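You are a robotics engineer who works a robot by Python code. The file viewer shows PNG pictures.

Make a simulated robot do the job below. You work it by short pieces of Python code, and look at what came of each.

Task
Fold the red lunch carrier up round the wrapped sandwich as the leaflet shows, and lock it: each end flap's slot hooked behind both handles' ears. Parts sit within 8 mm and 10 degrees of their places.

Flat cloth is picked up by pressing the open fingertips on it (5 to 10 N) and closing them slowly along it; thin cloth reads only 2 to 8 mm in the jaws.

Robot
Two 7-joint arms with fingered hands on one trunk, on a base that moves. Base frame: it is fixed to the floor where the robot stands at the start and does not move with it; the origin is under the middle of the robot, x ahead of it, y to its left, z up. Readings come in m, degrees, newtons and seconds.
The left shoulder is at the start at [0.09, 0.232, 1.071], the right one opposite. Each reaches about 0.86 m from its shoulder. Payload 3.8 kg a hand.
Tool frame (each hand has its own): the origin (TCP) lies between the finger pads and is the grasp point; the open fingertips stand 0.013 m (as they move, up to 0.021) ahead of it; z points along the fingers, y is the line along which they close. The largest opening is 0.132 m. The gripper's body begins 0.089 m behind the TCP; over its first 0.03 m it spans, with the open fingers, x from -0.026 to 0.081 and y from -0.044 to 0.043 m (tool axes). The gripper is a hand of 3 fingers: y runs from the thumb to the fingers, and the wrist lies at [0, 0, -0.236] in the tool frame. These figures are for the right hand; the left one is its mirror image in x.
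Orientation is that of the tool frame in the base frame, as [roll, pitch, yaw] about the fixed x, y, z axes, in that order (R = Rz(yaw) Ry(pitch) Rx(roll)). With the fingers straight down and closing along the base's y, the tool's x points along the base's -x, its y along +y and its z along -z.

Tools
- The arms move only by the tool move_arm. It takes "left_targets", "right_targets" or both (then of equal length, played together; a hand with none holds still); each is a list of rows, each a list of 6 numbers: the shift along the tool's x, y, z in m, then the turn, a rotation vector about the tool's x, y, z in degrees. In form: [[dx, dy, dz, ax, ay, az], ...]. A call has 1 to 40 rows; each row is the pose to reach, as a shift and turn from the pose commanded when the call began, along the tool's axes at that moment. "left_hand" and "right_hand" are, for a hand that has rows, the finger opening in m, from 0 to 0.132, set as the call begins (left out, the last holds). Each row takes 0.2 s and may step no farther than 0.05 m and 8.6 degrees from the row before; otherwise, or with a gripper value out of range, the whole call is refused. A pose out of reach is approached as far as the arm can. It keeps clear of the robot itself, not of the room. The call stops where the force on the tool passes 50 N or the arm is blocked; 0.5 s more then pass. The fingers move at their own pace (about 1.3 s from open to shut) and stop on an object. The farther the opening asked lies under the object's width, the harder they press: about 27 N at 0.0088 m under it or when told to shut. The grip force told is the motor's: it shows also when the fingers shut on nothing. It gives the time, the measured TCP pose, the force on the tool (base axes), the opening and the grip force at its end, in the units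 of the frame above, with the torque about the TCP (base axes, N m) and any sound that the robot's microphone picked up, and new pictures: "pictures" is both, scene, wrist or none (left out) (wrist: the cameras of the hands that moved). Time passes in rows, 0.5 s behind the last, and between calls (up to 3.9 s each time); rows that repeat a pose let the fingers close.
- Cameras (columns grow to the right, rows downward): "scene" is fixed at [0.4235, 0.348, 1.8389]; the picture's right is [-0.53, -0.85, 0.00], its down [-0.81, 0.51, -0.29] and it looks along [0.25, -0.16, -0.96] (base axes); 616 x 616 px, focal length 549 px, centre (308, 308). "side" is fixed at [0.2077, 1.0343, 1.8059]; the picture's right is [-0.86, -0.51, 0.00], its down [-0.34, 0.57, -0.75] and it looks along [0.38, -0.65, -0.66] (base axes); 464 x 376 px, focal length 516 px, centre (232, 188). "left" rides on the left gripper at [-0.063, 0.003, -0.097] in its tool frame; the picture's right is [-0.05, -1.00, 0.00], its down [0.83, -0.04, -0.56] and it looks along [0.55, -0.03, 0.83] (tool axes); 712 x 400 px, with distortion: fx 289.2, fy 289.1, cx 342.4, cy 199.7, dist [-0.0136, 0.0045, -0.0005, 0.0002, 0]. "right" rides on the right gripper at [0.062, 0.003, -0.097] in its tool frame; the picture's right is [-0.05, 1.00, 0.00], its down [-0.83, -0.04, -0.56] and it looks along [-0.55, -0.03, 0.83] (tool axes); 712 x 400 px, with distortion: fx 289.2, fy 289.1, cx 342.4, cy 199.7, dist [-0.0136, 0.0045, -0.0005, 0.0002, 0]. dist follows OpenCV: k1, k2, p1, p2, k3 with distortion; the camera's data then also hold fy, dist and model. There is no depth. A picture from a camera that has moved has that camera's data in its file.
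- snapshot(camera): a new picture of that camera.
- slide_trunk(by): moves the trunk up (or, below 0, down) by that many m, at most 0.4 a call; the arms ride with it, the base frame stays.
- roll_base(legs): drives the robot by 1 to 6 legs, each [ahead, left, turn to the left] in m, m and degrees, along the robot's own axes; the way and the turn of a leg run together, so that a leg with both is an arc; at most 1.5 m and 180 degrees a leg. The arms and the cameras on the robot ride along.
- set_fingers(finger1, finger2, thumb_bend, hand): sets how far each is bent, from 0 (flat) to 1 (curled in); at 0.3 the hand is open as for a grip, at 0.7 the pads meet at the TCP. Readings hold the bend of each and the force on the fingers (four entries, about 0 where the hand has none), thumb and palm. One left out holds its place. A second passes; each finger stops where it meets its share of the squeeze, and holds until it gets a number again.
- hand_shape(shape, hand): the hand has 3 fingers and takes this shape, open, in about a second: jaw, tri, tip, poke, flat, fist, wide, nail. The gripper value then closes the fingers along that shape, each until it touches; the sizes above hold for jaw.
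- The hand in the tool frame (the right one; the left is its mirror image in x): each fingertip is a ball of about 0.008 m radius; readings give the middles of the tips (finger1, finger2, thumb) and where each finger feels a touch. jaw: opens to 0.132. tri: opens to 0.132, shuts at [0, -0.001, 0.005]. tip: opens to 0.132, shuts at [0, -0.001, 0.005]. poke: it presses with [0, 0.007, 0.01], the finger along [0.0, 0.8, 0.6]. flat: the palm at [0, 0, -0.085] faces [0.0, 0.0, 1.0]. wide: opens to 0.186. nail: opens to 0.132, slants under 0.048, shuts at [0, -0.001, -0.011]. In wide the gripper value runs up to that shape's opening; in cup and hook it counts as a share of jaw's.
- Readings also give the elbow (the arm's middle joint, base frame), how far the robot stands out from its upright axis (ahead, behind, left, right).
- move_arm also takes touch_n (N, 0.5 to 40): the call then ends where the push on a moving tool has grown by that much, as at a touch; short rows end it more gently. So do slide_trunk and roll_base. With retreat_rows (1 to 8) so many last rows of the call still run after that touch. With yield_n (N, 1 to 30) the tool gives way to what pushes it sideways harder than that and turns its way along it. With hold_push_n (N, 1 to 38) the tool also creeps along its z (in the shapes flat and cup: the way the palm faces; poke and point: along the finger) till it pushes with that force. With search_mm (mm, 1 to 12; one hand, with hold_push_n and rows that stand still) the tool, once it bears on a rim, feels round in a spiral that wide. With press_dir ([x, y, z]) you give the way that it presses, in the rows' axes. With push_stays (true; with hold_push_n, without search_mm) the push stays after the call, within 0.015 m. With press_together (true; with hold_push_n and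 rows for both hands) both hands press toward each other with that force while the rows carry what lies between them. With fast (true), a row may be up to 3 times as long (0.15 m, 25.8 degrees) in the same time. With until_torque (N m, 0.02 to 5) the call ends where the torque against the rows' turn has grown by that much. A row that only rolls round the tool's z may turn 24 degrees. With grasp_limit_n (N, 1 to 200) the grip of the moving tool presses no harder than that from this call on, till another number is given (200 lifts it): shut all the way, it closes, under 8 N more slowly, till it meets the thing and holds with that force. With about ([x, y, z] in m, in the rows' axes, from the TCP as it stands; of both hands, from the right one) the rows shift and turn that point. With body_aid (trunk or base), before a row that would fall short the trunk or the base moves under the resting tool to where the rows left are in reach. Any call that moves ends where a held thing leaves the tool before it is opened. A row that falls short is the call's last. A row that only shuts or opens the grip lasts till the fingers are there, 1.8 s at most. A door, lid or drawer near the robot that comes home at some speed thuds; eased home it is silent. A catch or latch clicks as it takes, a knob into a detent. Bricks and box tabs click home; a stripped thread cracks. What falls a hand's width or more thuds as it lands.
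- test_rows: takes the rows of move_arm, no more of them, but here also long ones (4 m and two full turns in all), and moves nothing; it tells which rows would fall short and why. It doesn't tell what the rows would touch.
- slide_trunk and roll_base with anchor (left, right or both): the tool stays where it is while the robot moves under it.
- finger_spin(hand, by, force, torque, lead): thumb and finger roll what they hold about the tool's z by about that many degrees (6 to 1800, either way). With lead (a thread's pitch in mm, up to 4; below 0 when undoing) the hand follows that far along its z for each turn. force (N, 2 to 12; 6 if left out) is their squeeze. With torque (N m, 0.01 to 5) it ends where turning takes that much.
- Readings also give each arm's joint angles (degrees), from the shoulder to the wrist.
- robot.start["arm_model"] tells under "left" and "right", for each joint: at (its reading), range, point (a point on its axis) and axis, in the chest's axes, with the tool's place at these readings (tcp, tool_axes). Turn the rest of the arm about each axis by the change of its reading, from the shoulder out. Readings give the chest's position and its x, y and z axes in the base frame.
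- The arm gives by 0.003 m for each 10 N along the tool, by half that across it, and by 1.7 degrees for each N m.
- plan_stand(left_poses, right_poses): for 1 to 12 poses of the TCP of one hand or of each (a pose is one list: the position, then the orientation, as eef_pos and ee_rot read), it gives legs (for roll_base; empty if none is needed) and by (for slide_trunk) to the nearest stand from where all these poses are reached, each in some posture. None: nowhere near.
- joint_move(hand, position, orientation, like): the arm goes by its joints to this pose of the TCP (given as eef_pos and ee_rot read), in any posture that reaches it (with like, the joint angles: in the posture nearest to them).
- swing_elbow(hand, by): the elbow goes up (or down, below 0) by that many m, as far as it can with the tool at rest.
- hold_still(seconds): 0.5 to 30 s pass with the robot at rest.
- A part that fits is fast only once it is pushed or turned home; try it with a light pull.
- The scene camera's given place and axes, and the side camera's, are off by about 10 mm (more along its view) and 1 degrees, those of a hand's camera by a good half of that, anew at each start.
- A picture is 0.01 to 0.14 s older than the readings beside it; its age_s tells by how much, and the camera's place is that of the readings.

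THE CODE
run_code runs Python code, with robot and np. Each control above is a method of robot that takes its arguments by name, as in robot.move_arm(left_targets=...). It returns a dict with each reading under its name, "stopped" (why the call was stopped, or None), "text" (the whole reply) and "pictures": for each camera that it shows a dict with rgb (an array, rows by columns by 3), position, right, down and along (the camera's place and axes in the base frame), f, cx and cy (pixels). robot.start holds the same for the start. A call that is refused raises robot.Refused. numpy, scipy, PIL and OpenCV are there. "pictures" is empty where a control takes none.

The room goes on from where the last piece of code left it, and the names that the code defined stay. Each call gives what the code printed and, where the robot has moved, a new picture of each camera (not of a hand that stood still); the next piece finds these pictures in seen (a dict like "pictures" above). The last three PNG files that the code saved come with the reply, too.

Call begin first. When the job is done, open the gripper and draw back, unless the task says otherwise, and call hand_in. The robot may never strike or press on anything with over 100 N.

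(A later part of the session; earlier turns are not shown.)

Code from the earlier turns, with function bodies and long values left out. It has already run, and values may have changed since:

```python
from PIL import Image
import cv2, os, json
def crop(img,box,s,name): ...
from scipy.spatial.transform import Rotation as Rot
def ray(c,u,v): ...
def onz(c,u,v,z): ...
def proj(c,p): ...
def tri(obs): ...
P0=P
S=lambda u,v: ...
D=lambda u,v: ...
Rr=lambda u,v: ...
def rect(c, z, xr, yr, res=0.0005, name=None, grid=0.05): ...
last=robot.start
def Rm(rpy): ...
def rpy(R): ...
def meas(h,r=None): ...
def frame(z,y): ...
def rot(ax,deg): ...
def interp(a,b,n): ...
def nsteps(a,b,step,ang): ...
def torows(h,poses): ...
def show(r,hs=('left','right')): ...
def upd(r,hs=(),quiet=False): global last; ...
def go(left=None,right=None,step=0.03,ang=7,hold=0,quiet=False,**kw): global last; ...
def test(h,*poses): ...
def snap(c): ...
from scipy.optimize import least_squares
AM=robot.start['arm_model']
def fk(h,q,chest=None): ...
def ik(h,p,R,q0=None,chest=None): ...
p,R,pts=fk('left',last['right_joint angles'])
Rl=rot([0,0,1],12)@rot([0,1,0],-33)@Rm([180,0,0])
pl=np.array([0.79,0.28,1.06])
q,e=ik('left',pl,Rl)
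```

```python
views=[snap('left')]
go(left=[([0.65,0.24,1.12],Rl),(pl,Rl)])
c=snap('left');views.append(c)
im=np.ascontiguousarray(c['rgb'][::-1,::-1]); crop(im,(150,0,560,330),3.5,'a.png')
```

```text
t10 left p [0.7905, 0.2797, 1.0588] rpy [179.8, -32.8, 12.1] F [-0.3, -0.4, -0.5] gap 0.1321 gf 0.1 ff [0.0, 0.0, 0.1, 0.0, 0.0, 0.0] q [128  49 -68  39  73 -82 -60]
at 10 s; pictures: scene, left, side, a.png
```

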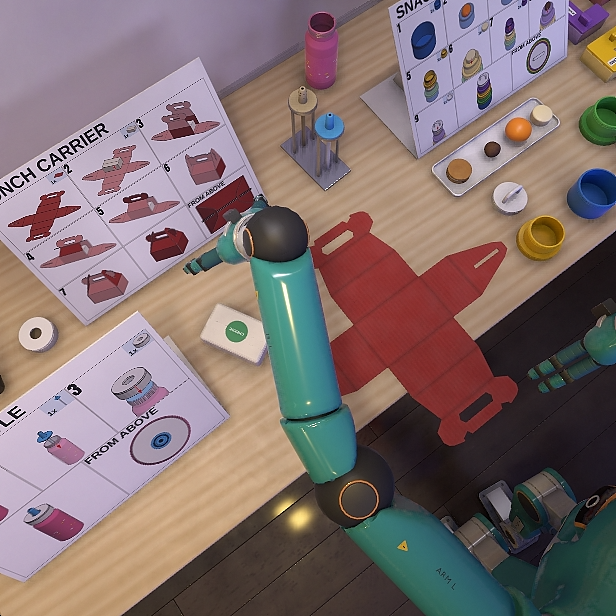

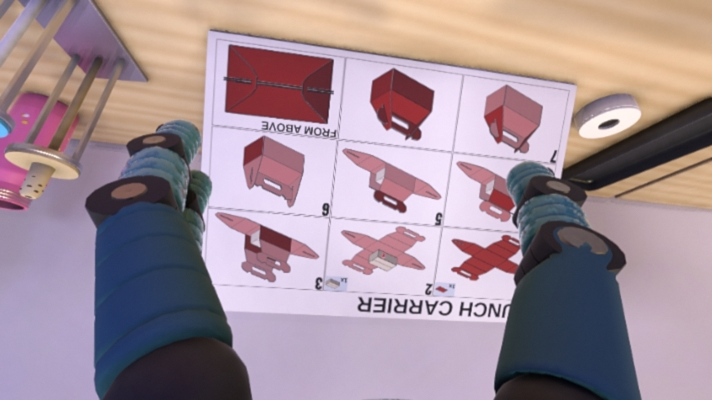

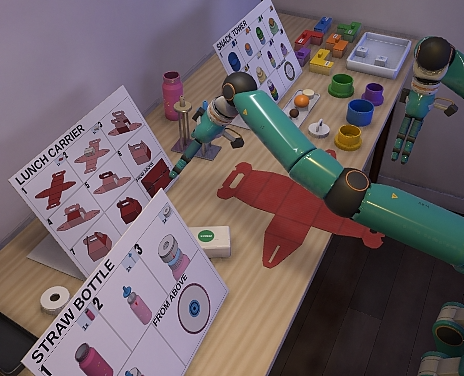

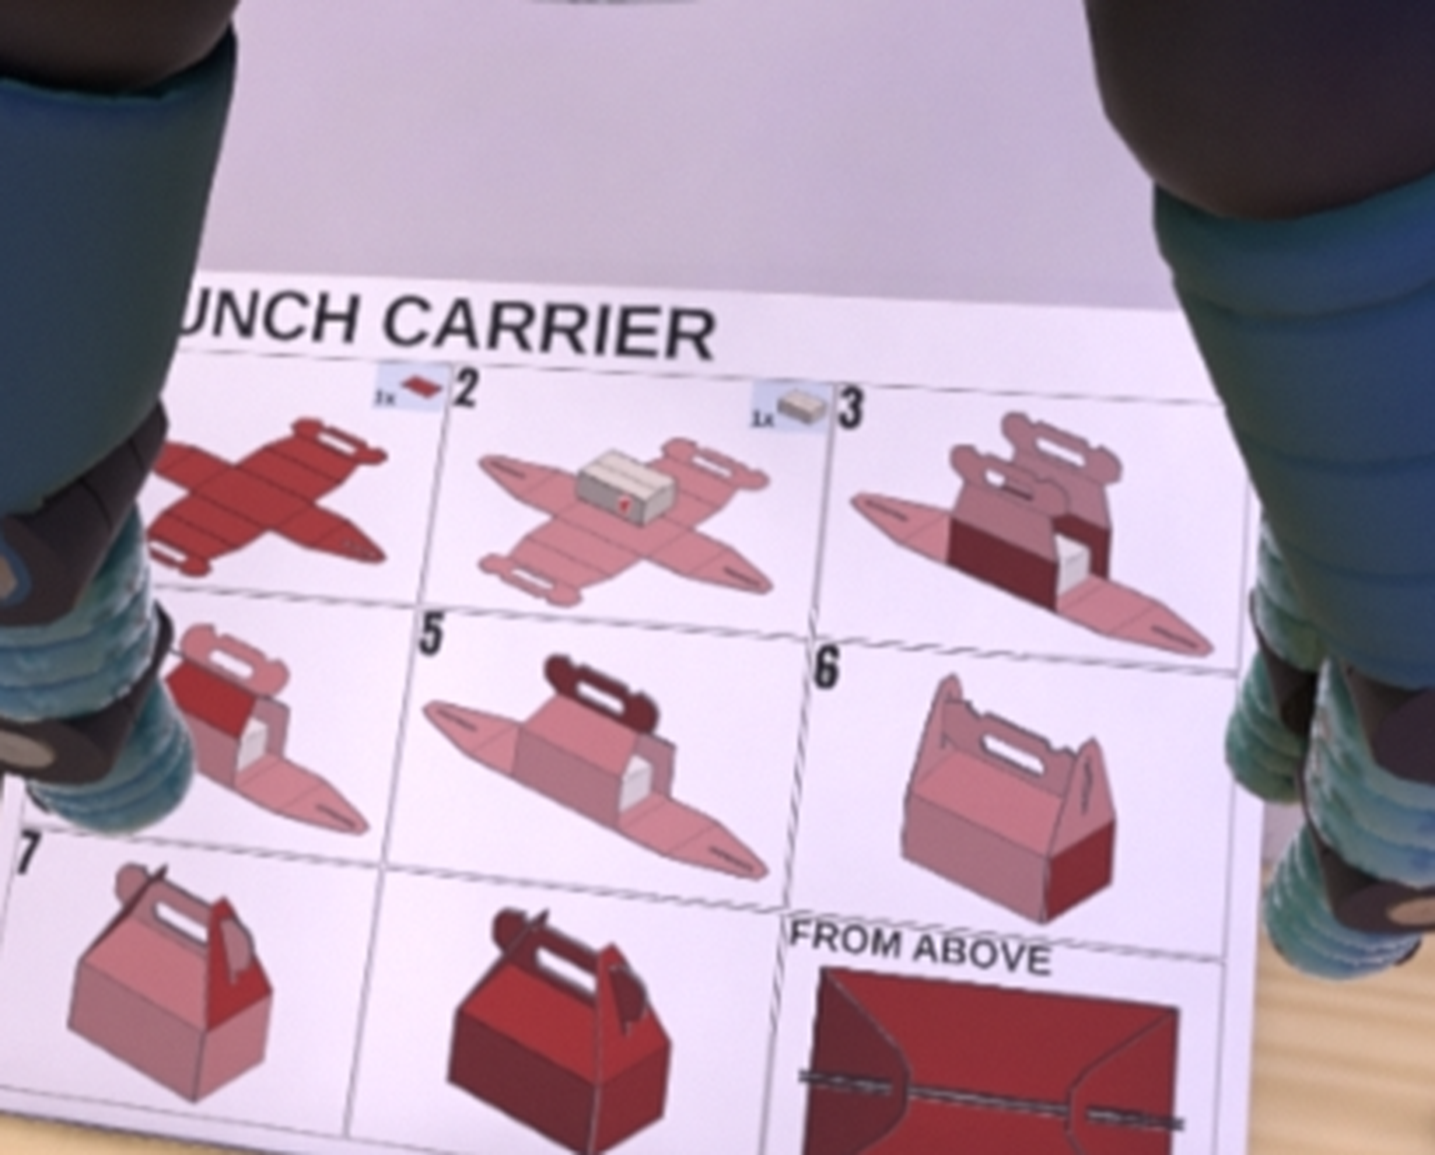

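```python
D0=lambda yaw:Rm([180,0,yaw])
go(left=[([0.66,0.25,1.08],Rl),([0.64,0.28,1.02],D0(30))]); views.append(snap('left'))
go(left=([0.52,0.18,1.04],D0(0))); views.append(snap('left'))
go(left=([0.56,0.16,1.04],D0(-60))); views.append(snap('left'))
go(left=([0.64,0.08,1.0],D0(0))); views.append(snap('left'))
go(left=([0.60,0.06,1.04],D0(70))); views.append(snap('left'))
Image.fromarray(np.vstack([np.hstack([views[2]['rgb'],views[3]['rgb']]),np.hstack([views[4]['rgb'],views[5]['rgb']])])).save('a.png')
```

```text
t12 left p [0.6402, 0.2782, 1.0197] rpy [179.6, 0.1, 30.1] F [0.1, -0.2, -0.1] gap 0.1321 gf 0.1 ff [0.0, 0.1, 0.1, 0.0, 0.1, 0.0] q [ 124   58  -64   53   90 -111  -35]
 t14 left p [0.5209, 0.1804, 1.0413] rpy [179.4, -0.1, 0.1] F [0.0, -0.1, 0.2] gap 0.1321 gf 0.0 ff [0.1, 0.0, 0.0, 0.1, 0.0, 0.0] q [ 132   67  -73   90  111 -106  -34]
 t16 left p [0.5592, 0.1585, 1.0415] rpy [-179.9, -0.3, -60.0] F [0.3, -0.4, -0.4] gap 0.1321 gf 0.0 ff [0.0, 0.0, 0.1, 0.0, 0.0, 0.1] q [ 134   60  -75   79  108 -106  -98]
 t18 left p [0.6399, 0.0807, 1.001] rpy [179.7, -0.1, 0.1] F [-0.3, 0.4, -0.5] gap 0.1321 gf 0.1 ff [0.0, 0.0, 0.1, 0.0, 0.1, 0.0] q [ 134   36  -81   46  104 -102  -50]
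 t21 left p [0.6011, 0.0601, 1.0415] rpy [-180.0, 0.1, 70.2] F [0.3, 0.5, 0.9] gap 0.1321 gf 0.0 ff [0.0, 0.0, 0.0, 0.1, 0.0, 0.0] q [ 140   40  -85   55  112 -102   28]
at 21 s; pictures: scene, left, side, a.png
```

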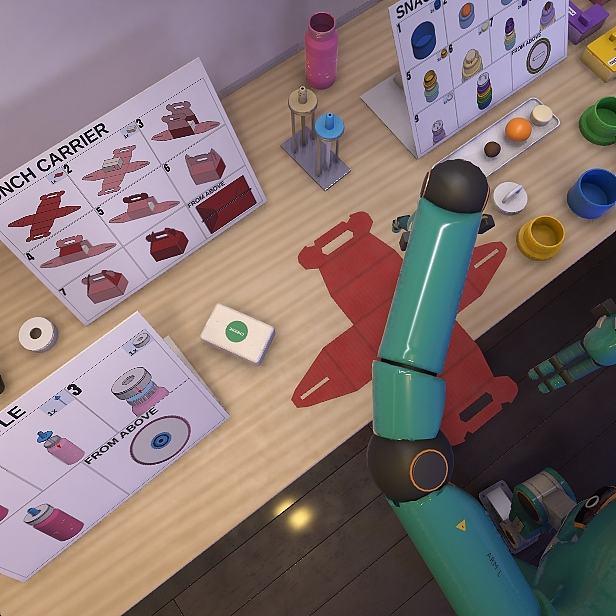

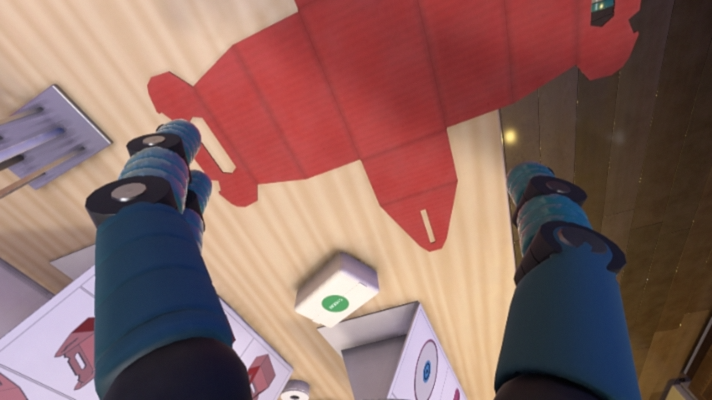

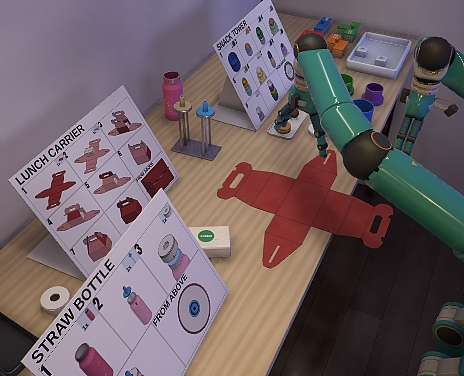

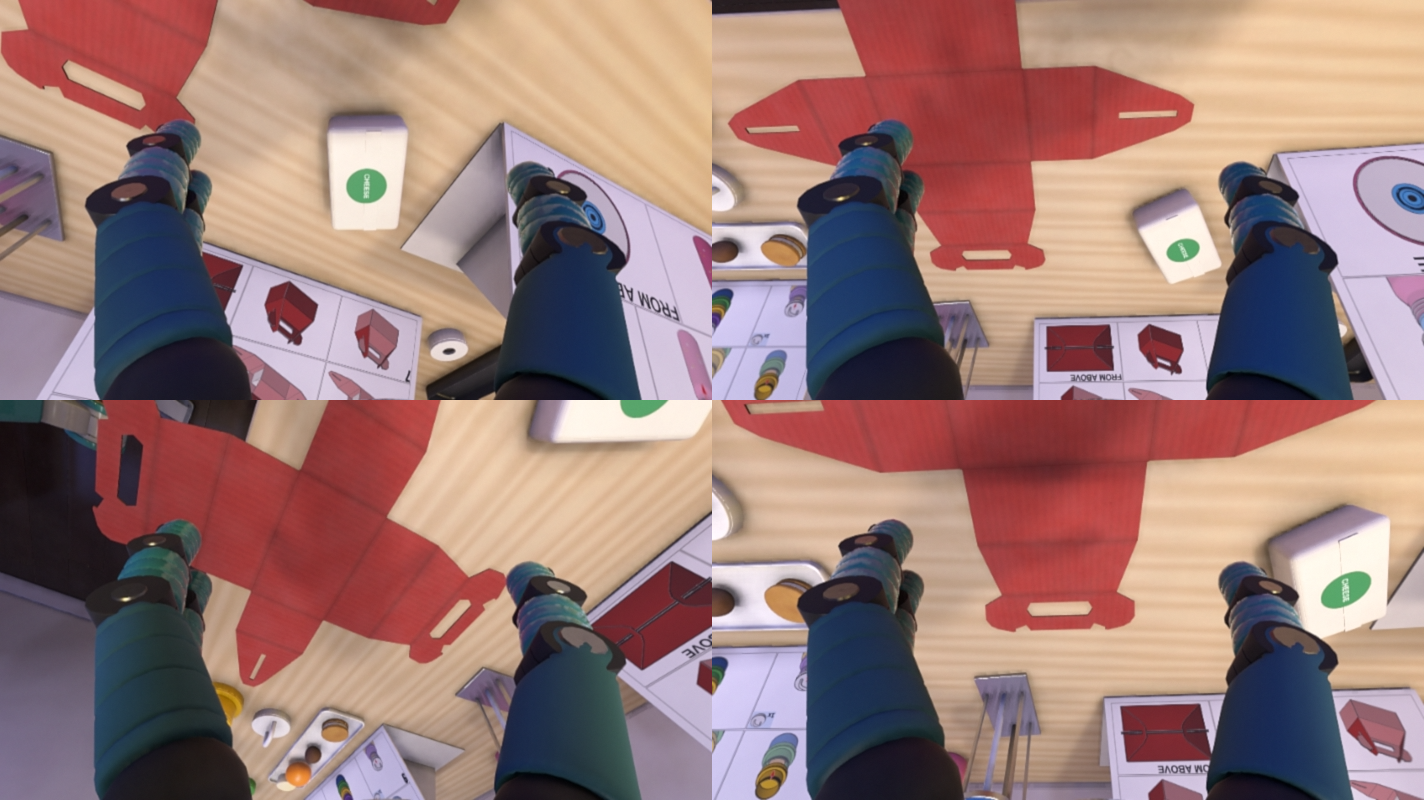

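```python
go(left=([0.52,0.30,1.06],D0(10)))
DR=lambda yaw:Rm([180,0,180+yaw])
rviews=[P0['right']]
for p,y in [([0.46,0.0,1.05],0),([0.56,-0.08,1.04],60),([0.62,0.02,1.0],0),([0.58,0.04,1.02],-70),([0.48,-0.03,0.98],20)]:
    go(right=(p,DR(y))); rviews.append(snap('right'))
Image.fromarray(np.vstack([np.hstack([rviews[1]['rgb'],rviews[2]['rgb']]),np.hstack([rviews[3]['rgb'],rviews[4]['rgb']])])).save('a.png')
```

```text
t23 left p [0.5203, 0.2971, 1.0616] rpy [179.3, 0.1, 9.8] F [0.0, -0.4, -0.5] gap 0.1321 gf 0.1 ff [0.1, 0.1, 0.1, 0.0, 0.0, 0.0] q [ 136   80  -78   87  111 -109  -40]
 t24 right p [0.4598, 0.0002, 1.0495] rpy [-179.9, -0.2, 179.8] F [-0.1, -0.5, -0.1] gap 0.1317 gf 0.1 ff [0.1, 0.0, 0.0, 0.0, 0.0, 0.0] q [ 140   44  -72   88  115 -103  -11]
 t26 right p [0.5613, -0.0825, 1.0388] rpy [179.9, -0.2, -119.9] F [0.2, 0.8, 0.0] gap 0.1317 gf 0.0 ff [0.0, 0.0, 0.0, 0.1, 0.0, 0.1] q [ 136   48  -76   72  108 -105  -93]
 t28 right p [0.6194, 0.02, 0.9987] rpy [-179.9, 0.0, 179.9] F [-1.2, -0.3, -0.8] gap 0.1317 gf 0.0 ff [0.0, 0.0, 0.0, 0.0, 0.1, 0.1] q [ 137   22  -82   35  105 -102  -46]
 t31 right p [0.5814, 0.0397, 1.0191] rpy [179.9, 0.0, 109.9] F [-0.7, 0.2, 0.0] gap 0.1317 gf 0.1 ff [0.0, 0.0, 0.1, 0.0, 0.1, 0.1] q [ 142   26  -86   48  113 -100   34]
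 t34 right p [0.4806, -0.0314, 0.9801] rpy [-179.7, 0.1, -159.8] F [-0.7, -0.1, -0.7] gap 0.1317 gf 0.1 ff [0.0, 0.1, 0.0, 0.0, 0.1, 0.0] q [132  49 -75  95 109 -96 -33]
at 34 s; pictures: scene, right, left, side, a.png
```

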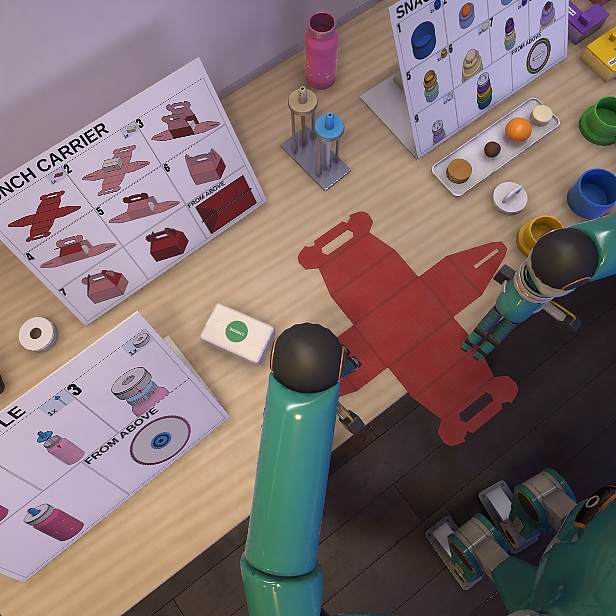

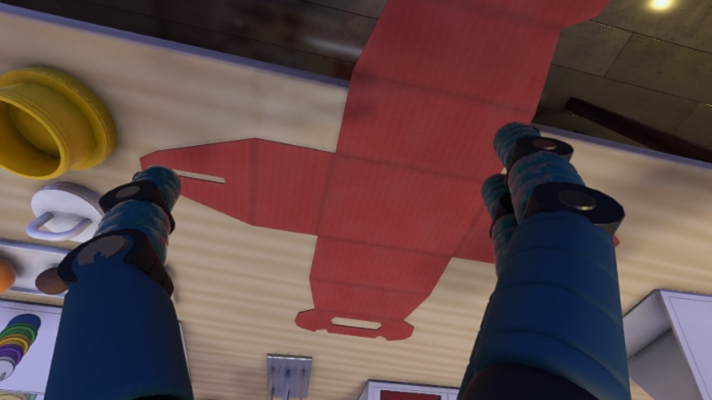

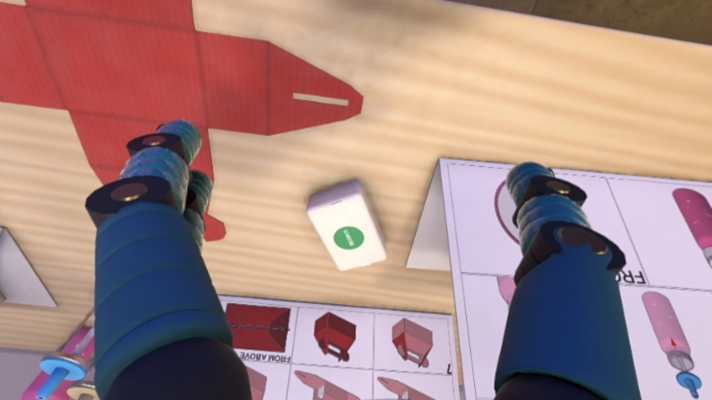

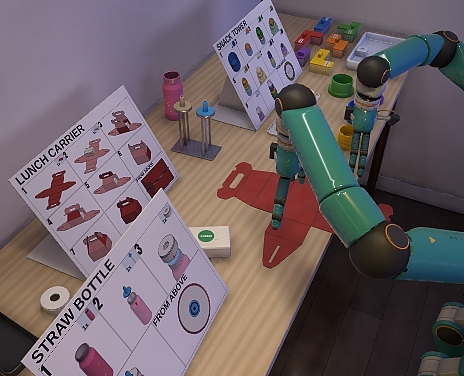

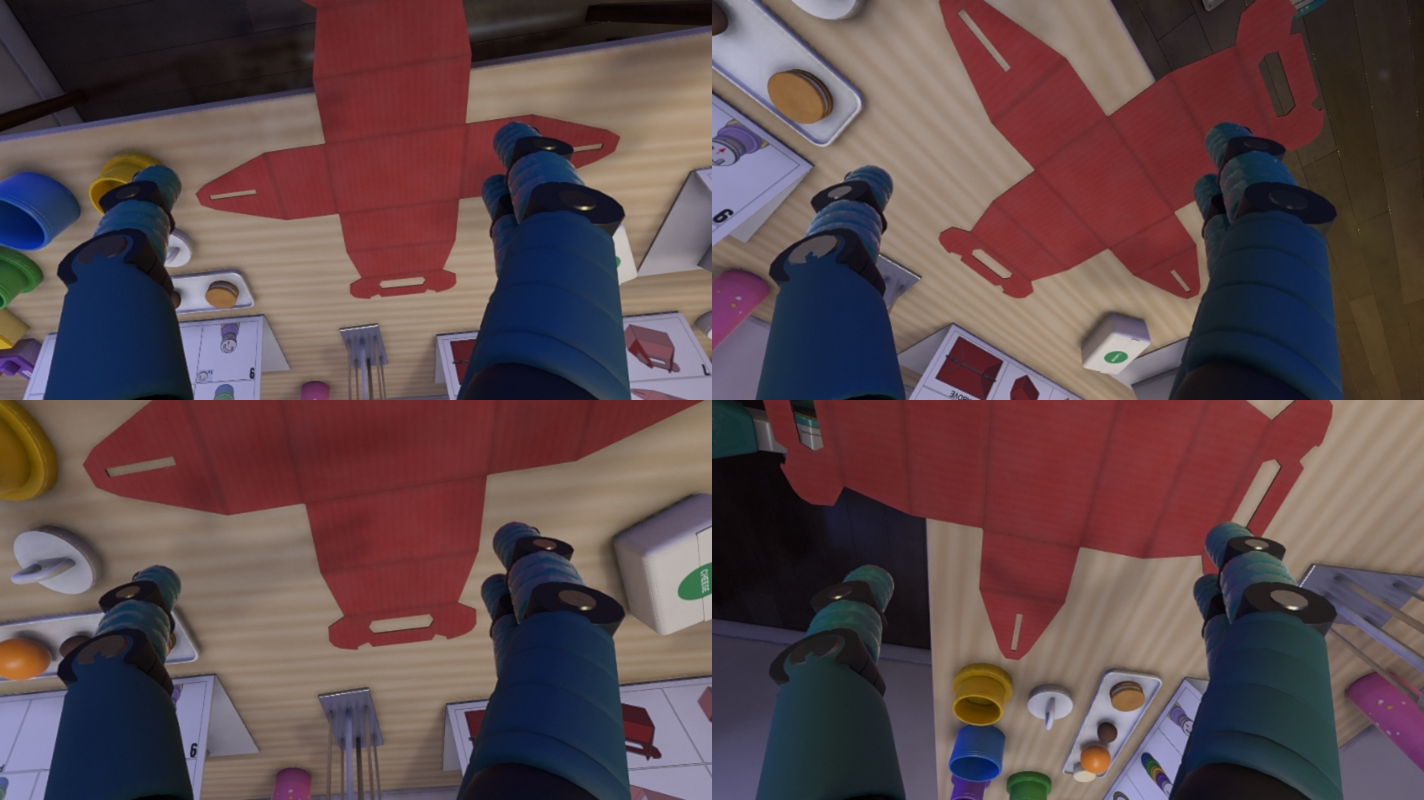

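```python
from scipy.ndimage import map_coordinates, gaussian_filter
def redness(rgb):
    f=rgb.astype(float)+4; return (f[...,0]-f[...,1])/(f[...,0]+f[...,1])
def corr(c,x):
    # x: shift(3) and rotvec(3) in the camera's own axes
    B=np.stack([c['right'],c['down'],c['along']],1); U,_,Vt=np.linalg.svd(B);B=U@Vt
    d=dict(c); d['position']=np.array(c['position'])+B@x[:3]; B2=B@Rot.from_rotvec(x[3:]).as_matrix()
    d['right'],d['down'],d['along']=B2.T; return d
V0=np.array([(0.232,0.036),(0.224,0.039),(0.230,0.054),(0.233,0.054),(0.231,0.070),(0.226,0.080),(0.215,0.086),(0.194,0.084),(0.180,0.063),(0.120,0.079),(0.05,0.079),(0.049,0.151),(0.019,0.240),(0.009,0.255),
 (0.193,0.032),(0.202,0.036),(0.212,0.032),(0.0035,0.178),(0.0035,0.239)])*1.01
def segs(V):
    o=[(V[0,0],0)]+[tuple(v) for v in V[:14]]+[(0,V[13,1])]
    hle=[(V[14,0],0)]+[tuple(v) for v in V[14:17]]+[(V[16,0],0)]
    sl=[(0,V[17,1]),tuple(V[17]),tuple(V[18]),(0,V[18,1])]
    s=[(a,b) for L in (o,hle,sl) for a,b in zip(L[:-1],L[1:])]
    s=np.array(s); return np.concatenate([s*np.array([a,b]) for a in (1,-1) for b in (1,-1)])
S0=segs(V0); idx=[];tt=[]
for i,s in enumerate(S0):
    L=np.linalg.norm(s[1]-s[0]); n=max(1,int(L/0.005))
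    for t in (np.arange(n)+1)/(n+1): idx.append(i);tt.append(t)
idx=np.array(idx);tt=np.array(tt)
def w3(uv,pose):
    c,s=np.cos(pose[3]),np.sin(pose[3]); return np.stack([pose[0]+c*uv[:,0]-s*uv[:,1],pose[1]+s*uv[:,0]+c*uv[:,1],np.full(len(uv),pose[2])],1)
allv=[('scene',P0['scene']),('side',P0['side'])]+[('left',v) for v in views[2:]+[seen['left'],views[0]]]+[('right',v) for v in rviews]
names=['scene','side','left','right']
def unpack(x): return x[:4],{n:x[4+6*i:10+6*i] for i,n in enumerate(names)},x[28:].reshape(-1,2)
def samples(x):
    pose,cs,V=unpack(x); s=segs(V)[idx]; p=s[:,0]+(s[:,1]-s[:,0])*tt[:,None]; d=s[:,1]-s[:,0]; d/=np.linalg.norm(d,axis=1)[:,None]
    return w3(p,pose),w3(p+d*0.001,pose)
REDS=[gaussian_filter(redness(c['rgb']),0.5) for n,c in allv]
def match(x,W):
    pose,cs,V=unpack(x); a,b=samples(x); out=[]
    for (n,c),red in zip(allv,REDS):
        cc=corr(c,cs[n]); ua=proj(cc,a); ub=proj(cc,b); t=ub-ua; t/=np.linalg.norm(t,axis=1)[:,None]; nn=np.stack([-t[:,1],t[:,0]],1)
        ss=np.arange(-W-2,W+2.01,0.25); q=ua[:,None]+nn[:,None]*ss[None,:,None]
        H,Wd=red.shape; ok=(q[...,0].min(1)>2)&(q[...,0].max(1)<Wd-3)&(q[...,1].min(1)>2)&(q[...,1].max(1)<H-3)&((a-cc['position'])@cc['along']>0.05)
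        R_=map_coordinates(red,[q[...,1]-.5,q[...,0]-.5],order=1)
        G=map_coordinates(c['rgb'][...,1].astype(float),[q[...,1]-.5,q[...,0]-.5],order=1)
        Rc=map_coordinates(c['rgb'][...,0].astype(float),[q[...,1]-.5,q[...,0]-.5],order=1)
        ok&=(R_.min(1)>-0.03)&(R_.max(1)>0.3)&(R_.min(1)<0.2)
        sig=np.where((Rc.min(1)<70)[:,None],Rc,G)
        g=np.abs(np.gradient(gaussian_filter(sig,(0,2)),axis=1)); g[:,:8]=0; g[:,-8:]=0
        k=g.argmax(1); ok&=(g.max(1)>2)&(k>8)&(k<len(ss)-9)
        out.append((np.where(ok)[0],(ua+nn*ss[k][:,None])[ok],nn[ok]))
    return out
def resid(x,M,prior=True):
    pose,cs,V=unpack(x); a,b=samples(x); r=[]
    for (n,c),(i,q,nn) in zip(allv,M):
        r.append(((proj(corr(c,cs[n]),a[i])-q)*nn).sum(1))
    if not prior: return r
    for n in names:
        s=1 if n in('scene','side') else 0.5
        r.append(cs[n][:3]/(0.01*s)*2); r.append(cs[n][3:]/(0.017*s)*2)
    r.append((V-V0).ravel()/0.003)
    return np.concatenate(r)
x=np.r_[0.5632,0.0498,0.84,np.radians(4.7),np.zeros(24),V0.ravel()]
for W in (12,10,8,6,4,3,2,2):
    M=match(x,W)
    if W>=6:
        s=least_squares(lambda y:resid(np.r_[y,x[28:]],M),x[:28],loss='cauchy',f_scale=W/4,x_scale=0.01,max_nfev=15); x[:28]=s.x
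    else:
        s=least_squares(resid,x,args=(M,),loss='cauchy',f_scale=0.7,x_scale=0.01,max_nfev=15); x=s.x
    print(W,x[:4],[(len(r),round(float(np.median(abs(r))),2)) for r in resid(x,M,False)])
pose,CS,V=unpack(x); print(CS);print(V)
```

```text
12 [0.5685 0.0625 0.8401 0.0932] [(471, 0.28), (371, 0.36), (42, 5.58), (183, 1.4), (134, 4.26), (108, 1.57), (172, 0.75), (85, 0.39), (126, 2.06), (301, 0.93), (329, 0.71), (290, 1.72), (205, 1.27), (134, 1.85), (223, 0.85)]
10 [0.5705 0.0641 0.8375 0.0974] [(466, 0.27), (378, 0.25), (104, 3.5), (323, 1.07), (357, 0.66), (204, 0.62), (251, 0.8), (162, 0.77), (221, 0.88), (327, 0.72), (345, 0.58), (406, 0.8), (242, 1.35), (240, 1.22), (277, 0.99)]
8 [0.5704 0.0641 0.838  0.0971] [(469, 0.26), (389, 0.25), (112, 3.41), (322, 1.02), (366, 0.68), (218, 0.69), (256, 0.6), (171, 0.78), (237, 0.85), (327, 0.77), (345, 0.52), (417, 0.72), (244, 1.23), (246, 1.14), (275, 0.92)]
6 [0.5703 0.0641 0.8377 0.0971] [(476, 0.25), (387, 0.22), (115, 3.58), (331, 0.97), (364, 0.63), (218, 0.65), (254, 0.62), (159, 0.72), (234, 0.86), (327, 0.52), (337, 0.47), (421, 0.66), (245, 1.21), (246, 1.19), (276, 0.76)]
4 [0.5709 0.0642 0.8408 0.0994] [(476, 0.11), (394, 0.14), (72, 0.39), (332, 0.33), (355, 0.12), (218, 0.31), (259, 0.22), (172, 0.16), (237, 0.32), (301, 0.51), (347, 0.31), (428, 0.21), (230, 0.79), (241, 0.56), (276, 0.37)]
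3 [0.5709 0.0642 0.8411 0.0993] [(468, 0.03), (392, 0.03), (113, 0.33), (332, 0.27), (370, 0.2), (219, 0.24), (260, 0.22), (170, 0.21), (239, 0.25), (336, 0.53), (340, 0.29), (436, 0.25), (246, 0.93), (248, 0.6), (276, 0.39)]
2 [0.5709 0.0642 0.841  0.0993] [(475, 0.02), (387, 0.02), (113, 0.28), (331, 0.26), (368, 0.22), (219, 0.25), (260, 0.23), (169, 0.22), (241, 0.25), (329, 0.49), (349, 0.26), (434, 0.23), (233, 0.8), (246, 0.75), (273, 0.45)]
2 [0.5709 0.0642 0.841  0.0993] [(475, 0.01), (388, 0.01), (113, 0.28), (331, 0.25), (367, 0.23), (220, 0.25), (261, 0.25), (169, 0.24), (241, 0.25), (331, 0.5), (349, 0.25), (435, 0.25), (232, 0.75), (246, 0.74), (273, 0.49)]
{'scene': array([-0.0038,  0.0074,  0.0114,  0.0012, -0.0126, -0.0132]), 'side': array([ 0.0034,  0.0021, -0.0009, -0.0107, -0.0095, -0.0064]), 'left': array([-0.0066,  0.0074, -0.0061,  0.0006, -0.0024, -0.0044]), 'right': array([ 0.0036,  0.0039, -0.0021, -0.0005,  0.0045, -0.0007])}
[[0.2295 0.0358]
 [0.2211 0.0391]
 [0.2272 0.054 ]
 [0.2324 0.0528]
 [0.2272 0.0713]
 [0.2226 0.0807]
 [0.212  0.0859]
 [0.1914 0.0834]
 [0.1786 0.0626]
 [0.1197 0.0785]
 [0.0499 0.0786]
 [0.0499 0.15  ]
 [0.0191 0.2379]
 [0.0089 0.254 ]
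 [0.1902 0.0336]
 [0.2005 0.036 ]
 [0.2083 0.0317]
 [0.0031 0.1768]
 [0.0031 0.2368]]
at 34 s; pictures: none, as the robot has not moved
```

```python
def cam(n,c=None): return corr(c if c is not None else snap(n),CS[n])
cS=cam('scene',P0['scene']);cD=cam('side',P0['side'])
def green(c):
    f=c['rgb'].astype(float); return (f[...,1]>f[...,0]+30)&(f[...,1]>f[...,2]+15)
obs=[]
for n,c in allv:
    cc=cam(n,c); uv=proj(cc,[0.71,0.335,0.89])[0]
    m=green(c).astype(np.uint8); k,lab,st,cen=cv2.connectedComponentsWithStats(m)
    for i in range(1,k):
        if st[i,4]>80 and np.linalg.norm(cen[i]-uv)<25:
            pts=np.argwhere(lab==i)[:,::-1]; hull=cv2.convexHull(pts.astype(np.int32)); mm=cv2.moments(hull)
            obs.append((cc,mm['m10']/mm['m00']+.5,mm['m01']/mm['m00']+.5)); print(n,cen[i],st[i,4])
sp,e=tri(obs);print(sp,np.round(e,4))
ims=[rect(cam('left',views[2]),sp[2],(0.62,0.80),(0.25,0.42),res=0.0003,grid=0.02),rect(cS,sp[2],(0.62,0.80),(0.25,0.42),res=0.0003,grid=0.02)]
Image.fromarray(np.hstack(ims)).save('a.png')
```

```text
scene [236.1147 331.0412] 340
side [205.4615 235.6538] 130
left [366.017  185.6626] 1058
left [470.593  249.9635] 575
left [640.4056   6.851 ] 604
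left [633.5132 189.4787] 1247
left [334.8457 303.0857] 350
left [348.4123 237.4496] 536
left [401.2806 124.175 ] 360
right [630.216  311.8498] 213
right [403.52 356.92] 200
right [696.2359 183.5393] 814
[0.7033 0.3382 0.8827] [0.0016 0.0006 0.0008 0.0012 0.0114 0.0018 0.0012 0.0019 0.0009 0.0056 0.0016 0.0043]
at 34 s; pictures: a.png
```

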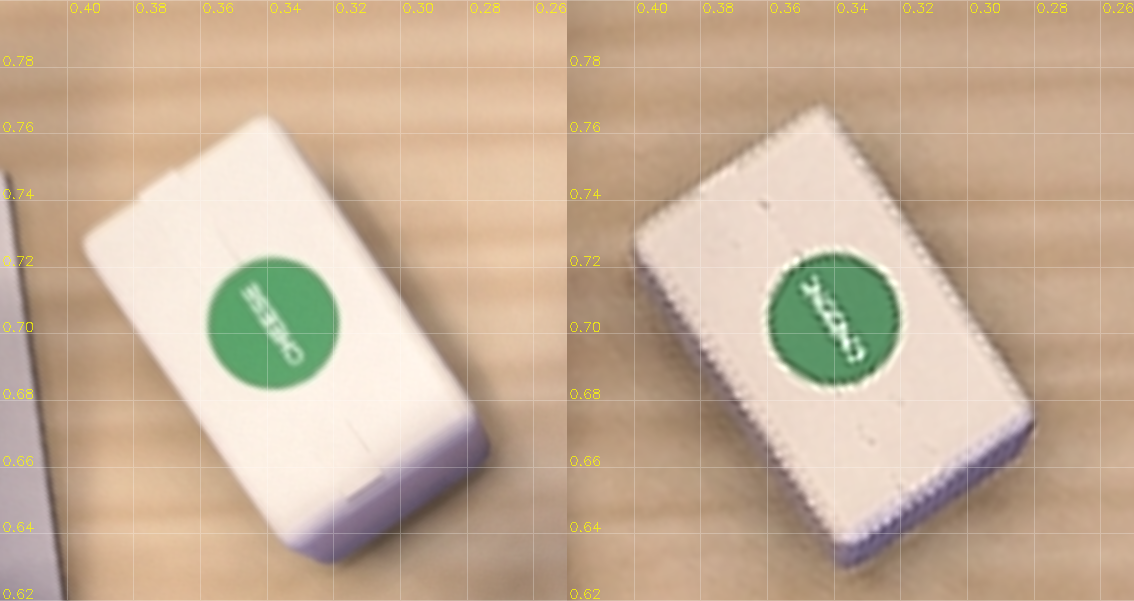

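```python
go(right=([0.45,-0.15,1.03],DR(0)))
go(left=([0.67,0.22,0.93],D0(20)),left_hand=0.03)
go(left=([0.67,0.22,0.875],D0(20)))
print(last['left_fingertips'])
r=go(left=([0.67,0.22,0.835],D0(20)),step=0.002,touch_n=2.5)
print(r['text'])
```

```text
t35 right p [0.4503, -0.1513, 1.0301] rpy [179.8, 0.1, -179.9] F [-0.6, 0.1, 0.4] gap 0.1317 gf 0.0 ff [0.0, 0.0, 0.1, 0.0, 0.0, 0.0] q [ 136   70  -74  107  117 -101  -20]
 t38 left p [0.6699, 0.2208, 0.9318] rpy [179.6, 0.1, 19.8] F [0.0, 0.5, 0.5] gap 0.031 gf 10.8 ff [0.0, 0.1, 0.0, 0.0, 0.0, 0.1] q [126  51 -85  50 103 -95 -43]
 t38 left p [0.6706, 0.2194, 0.875] rpy [179.6, 0.1, 19.7] F [0.9, -0.1, -0.3] gap 0.0287 gf 0.3 ff [0.0, 0.0, 0.0, 0.0, 0.0, 0.0] q [120  51 -84  54 101 -90 -41]
[[-0.012, 0.0235, 0.005], [0.0117, 0.0226, 0.0051], [-0.0008, -0.024, 0.0044]]
STOPPED: stopped in row 12 (left hand): the force on the tool changed by as much as was asked; the commanded pose now lies on the row's line, as far along as the tool got
 t41 left p [0.6704, 0.2185, 0.8545] rpy [179.6, 0.1, 19.7] F [-0.3, 0.4, -0.5] gap 0.0288 gf 0.1 ff [0.1, 0.1, 0.0, 0.1, 0.4, 0.1] q [118  51 -84  55 100 -88 -41]
  >> left_touch: [-, -, [0.001, -0.0266, 0.0148]]
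time_s: 41.2
left_eef_pos: [0.6704, 0.2185, 0.8545]
left_ee_rot: [179.6, 0.1, 19.7]
left_ft_force: [-0.3, 0.4, -0.5]
left_moment: [0.02, -0.03, 0.01]
left_finger_gap: 0.0288
left_finger_force: 0.1
left_shape: jaw
left_bend: [0.61, 0.61, 0.61]
left_finger forces: [0.1, 0.1, 0.0, 0.1, 0.4, 0.1]
left_fingertips: [[-0.012, 0.0235, 0.005], [0.0117, 0.0226, 0.0051], [-0.0008, -0.024, 0.0044]]
left_touch: [-, -, [0.001, -0.0266, 0.0148]]
left_joint angles: [118.3, 50.8, -84.2, 54.6, 100.5, -87.7, -40.8]
left_elbow: [0.3955, 0.3409, 1.0981]
right_eef_pos: [0.4511, -0.1506, 1.0283]
right_ee_rot: [179.9, 0.0, -179.8]
right_ft_force: [-0.3, -1.0, -0.7]
right_moment: [0.04, 0.0, -0.01]
right_finger_gap: 0.1317
right_finger_force: 0.0
right_shape: jaw
right_bend: [0.3, 0.3, 0.3]
right_finger forces: [0.1, 0.0, 0.0, 0.1, 0.1, 0.0]
right_fingertips: [[0.0116, 0.0739, 0.005], [-0.0117, 0.074, 0.005], [0.0, -0.0753, 0.0041]]
right_joint angles: [136.6, 70.3, -74.8, 106.7, 117.0, -100.6, -20.3]
right_elbow: [0.3254, -0.4132, 1.1962]
left joints allow a turn about the tool's z of: [130.0, -210.0]
trunk travel left (down, up): [-0.355, 0.127]
robot x, y, heading: [-0.0005, -0.0, 0.0]
stands out: [0.72, 0.28, 0.412, 0.476]
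chest position: [0.0454, 0.0004, 1.0535]
chest axes: [[0.8774, 0.0, -0.4797], [0.0, 1.0, 0.0], [0.4797, 0.0, 0.8774]]
stopped in row 12 (left hand): the force on the tool changed by as much as was asked; the commanded pose now lies on the row's line, as far along as the tool got
at 41 s; pictures: scene, right, left, side
```

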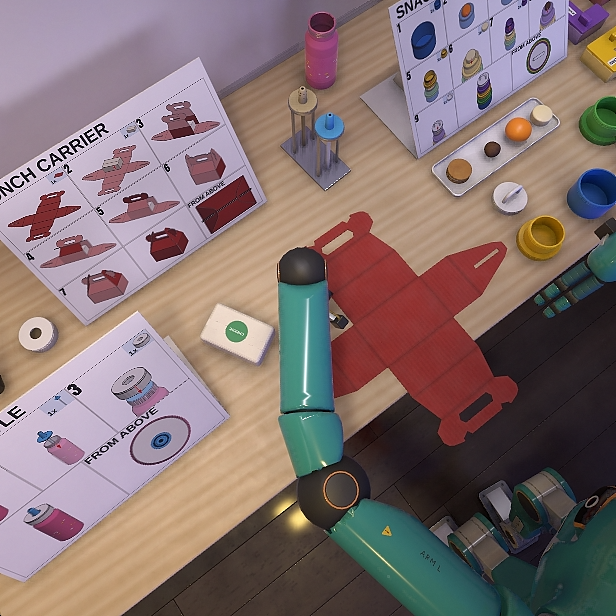

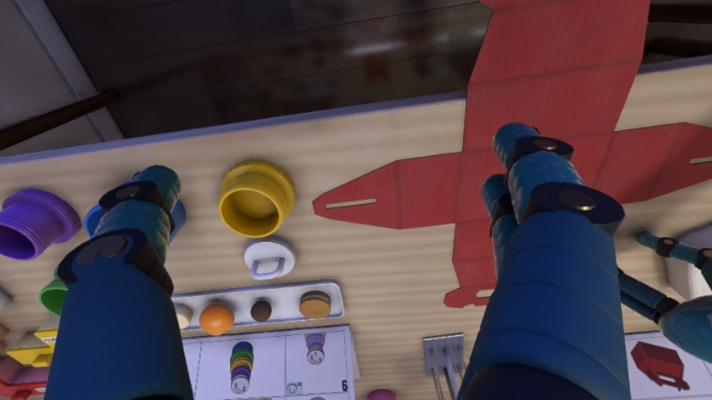

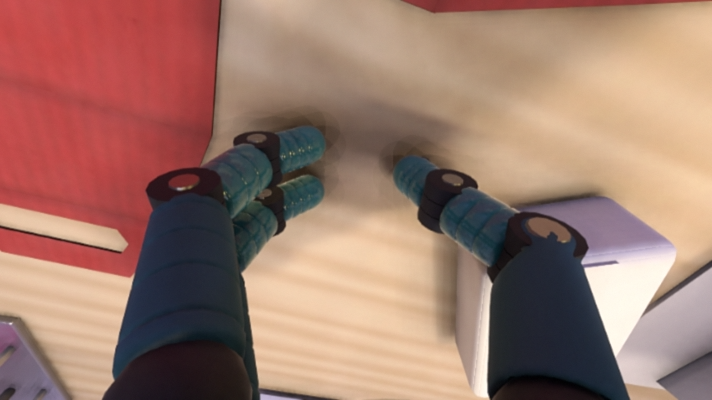

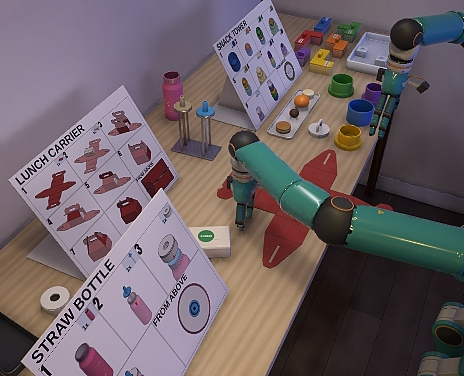

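```python
ZT=0.840
go(left=([0.67,0.22,0.94],D0(20)))
go(left=([0.7035,0.3388,0.94],D0(33)),left_hand=0.095,hold=3)
go(left=([0.7035,0.3388,0.866],D0(33)),step=0.01,touch_n=4)
```

```text
t42 left p [0.6688, 0.2188, 0.9409] rpy [-179.8, 0.0, 20.3] F [-0.2, -0.2, -0.1] gap 0.0283 gf 0.1 ff [0.1, 0.1, 0.1, 0.0, 0.1, 0.0] q [126  50 -81  49 100 -98 -43]
  off by left 0.014 1.2
 t44 left p [0.6977, 0.3263, 0.9423] rpy [-180.0, 0.0, 31.8] F [-0.1, 0.0, 0.1] gap 0.0929 gf 0.0 ff [0.0, 0.0, 0.1, 0.1, 0.0, 0.0] q [ 125   41  -82    9   95 -100  -62]
  >> left hand out of reach, approached as far as the arm can: row 5 (row 5: the arm is stretched; short by 0.013 m and 1.0 degrees)
 t47 left p [0.7016, 0.3392, 0.864] rpy [179.9, -0.1, 33.3] F [-0.5, 0.4, -0.3] gap 0.0929 gf 0.0 ff [0.0, 0.0, 0.0, 0.1, 0.0, 0.0] q [116  45 -79  20  95 -92 -56]
at 47 s; pictures: scene, left, side
```

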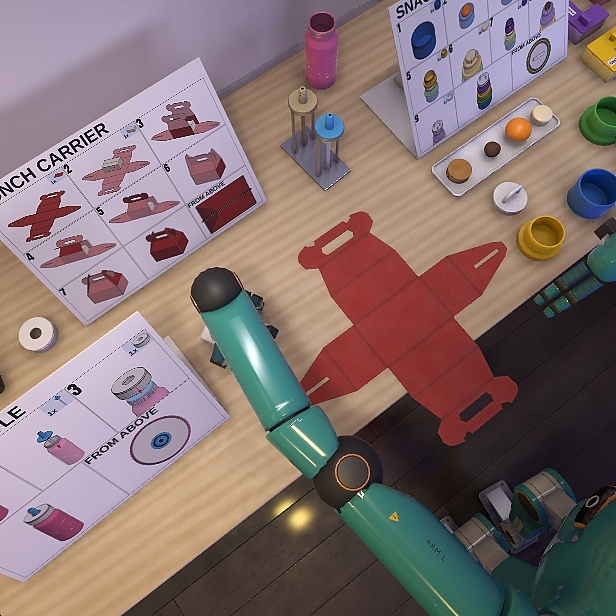

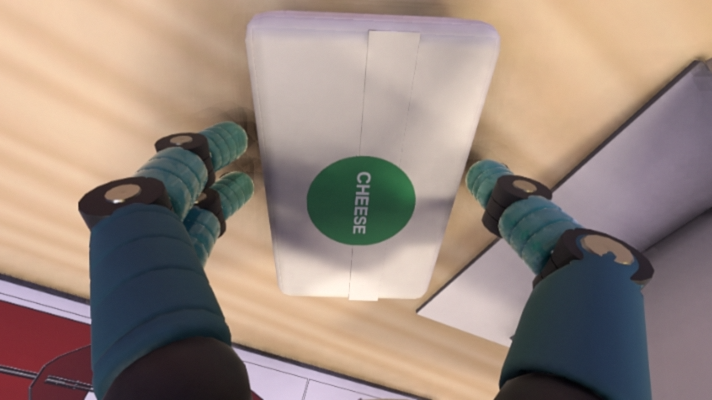

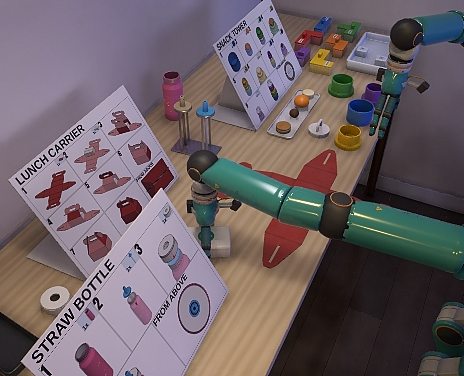

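```python
F0=np.array(robot.hold_still(seconds=1)['left_ft_force']);print(F0)
go(left=([0.7035,0.3388,0.866],D0(33)),left_hand=0.0,grasp_limit_n=7,hold=8)
print(last['left_fingertips'],last.get('left_touch'))
go(left=[([0.700,0.336,0.885],D0(33)),([0.67,0.30,0.93],D0(33))],step=0.01)
r=robot.hold_still(seconds=1.5);upd(r)
```

```text
[-0.3  0.1 -0.2]
 t52 left p [0.7017, 0.3393, 0.8641] rpy [179.8, -0.1, 33.3] F [-0.4, -0.1, 0.9] gap 0.0691 gf 7.5 ff [3.3, 3.4, 0.1, 0.1, 6.7, 0.1] q [116  45 -79  20  95 -92 -56]
  >> left_touch: [[-0.0112, 0.0346, 0.0051], [0.0111, 0.0352, 0.0049], [0.0003, -0.0384, 0.0038]]
[[-0.0118, 0.0418, 0.0053], [0.0124, 0.0412, 0.0051], [-0.0002, -0.0458, 0.0043]] [[-0.0112, 0.0346, 0.0051], [0.0111, 0.0352, 0.0049], [0.0003, -0.0384, 0.0038]]
 t54 left p [0.6701, 0.2997, 0.9274] rpy [179.8, -0.2, 33.4] F [0.4, -0.4, -1.0] gap 0.0691 gf 6.9 ff [3.2, 3.3, 0.0, 0.0, 6.6, 0.0] q [121  57 -79  49  98 -97 -38]
  >> left_touch: [[-0.0122, 0.0353, 0.0046], [0.0103, 0.0349, 0.0055], [-0.0003, -0.0392, 0.004]]
 t55 left p [0.6701, 0.3002, 0.9275] rpy [179.9, -0.1, 33.3] F [0.0, 0.2, -1.1] gap 0.0691 gf 7.2 ff [3.2, 3.2, 0.0, 0.0, 6.6, 0.0] q [121  57 -79  49  98 -97 -38]
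 t55 right p [0.4512, -0.1505, 1.0283] rpy [179.9, 0.0, -179.9] F [0.2, 0.0, -0.1] gap 0.1317 gf 0.1 ff [0.0, 0.0, 0.0, 0.0, 0.1, 0.0] q [ 136   70  -75  107  117 -100  -20]
  >> left_touch: [[-0.0123, 0.0347, 0.0051], [0.011, 0.0354, 0.005], [0.0004, -0.0396, 0.0035]]
at 55 s; pictures: scene, left, side
```

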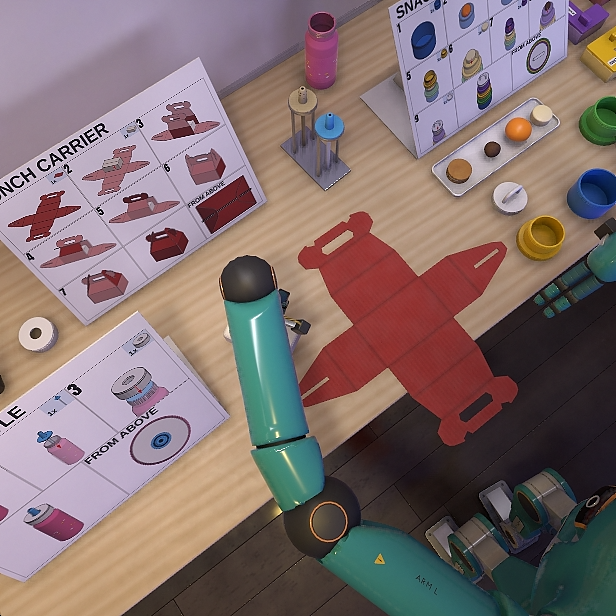

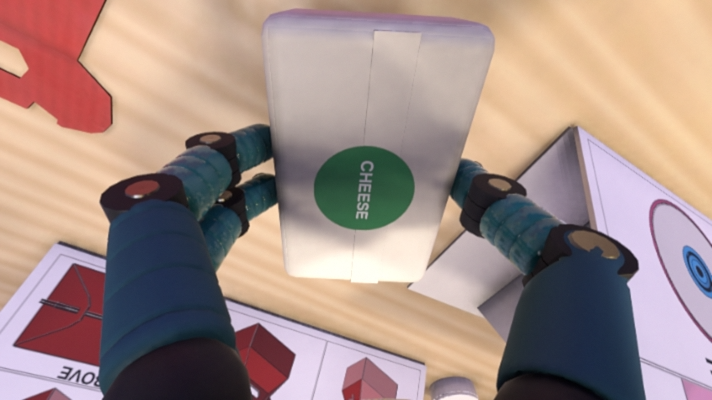

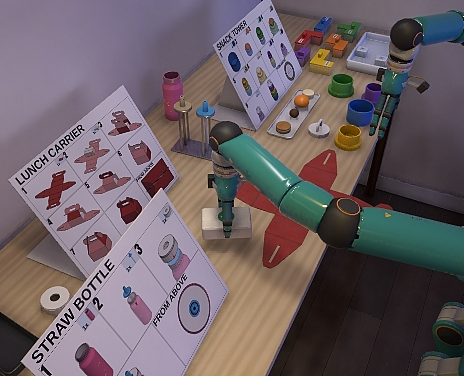

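```python
C=np.array([0.5709,0.0642,ZT]); YAW=5.7
Rs=D0(90+YAW)
pp=C+np.array([0,0,0])-Rs@np.array([0.001,-0.002,0])
go(left=(pp+[0,0,0.09],Rs),step=0.02)
go(left=(pp+[0,0,0.04],Rs),step=0.01)
go(left=(pp+[0,0,0.022],Rs),step=0.002,touch_n=2)
c=cam('left'); rect(c,0.8845,(0.48,0.66),(-0.04,0.17),res=0.0003,grid=0.02,name='a.png');
```

```text
t58 left p [0.5742, 0.0638, 0.9266] rpy [179.9, -0.1, 96.0] F [0.2, -0.5, -2.4] gap 0.0691 gf 7.2 ff [3.2, 3.3, 0.0, 0.0, 6.5, 0.1] q [130  46 -83  78 105 -92  65]
  >> left_touch: [[-0.0122, 0.0352, 0.0051], [0.0103, 0.0345, 0.0047], [-0.0003, -0.0392, 0.003]]
 t60 left p [0.5729, 0.0635, 0.8777] rpy [179.9, -0.2, 95.7] F [-0.2, 0.1, -1.4] gap 0.0691 gf 7.0 ff [3.3, 3.3, 0.1, 0.0, 6.3, 0.0] q [126  46 -86  80 103 -87  66]
  >> left_touch: [[-0.0118, 0.0347, 0.0056], [0.0116, 0.0343, 0.0049], [0.0004, -0.0387, 0.004]]
STOPPED: stopped in row 3 (left hand): the force on the tool changed by as much as was asked; the commanded pose now lies on the row's line, as far along as the tool got
 t61 left p [0.5747, 0.0629, 0.8753] rpy [179.8, -0.2, 95.7] F [-0.6, -0.1, 0.3] gap 0.069 gf 6.9 ff [3.2, 3.3, 0.0, 0.1, 6.6, 0.0] q [126  46 -86  80 103 -86  66]
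  >> left_touch: [[-0.012, 0.0349, 0.0045], [0.0108, 0.0345, 0.0054], [0.0, -0.039, 0.0034]]
at 61 s; pictures: scene, left, side, a.png
```

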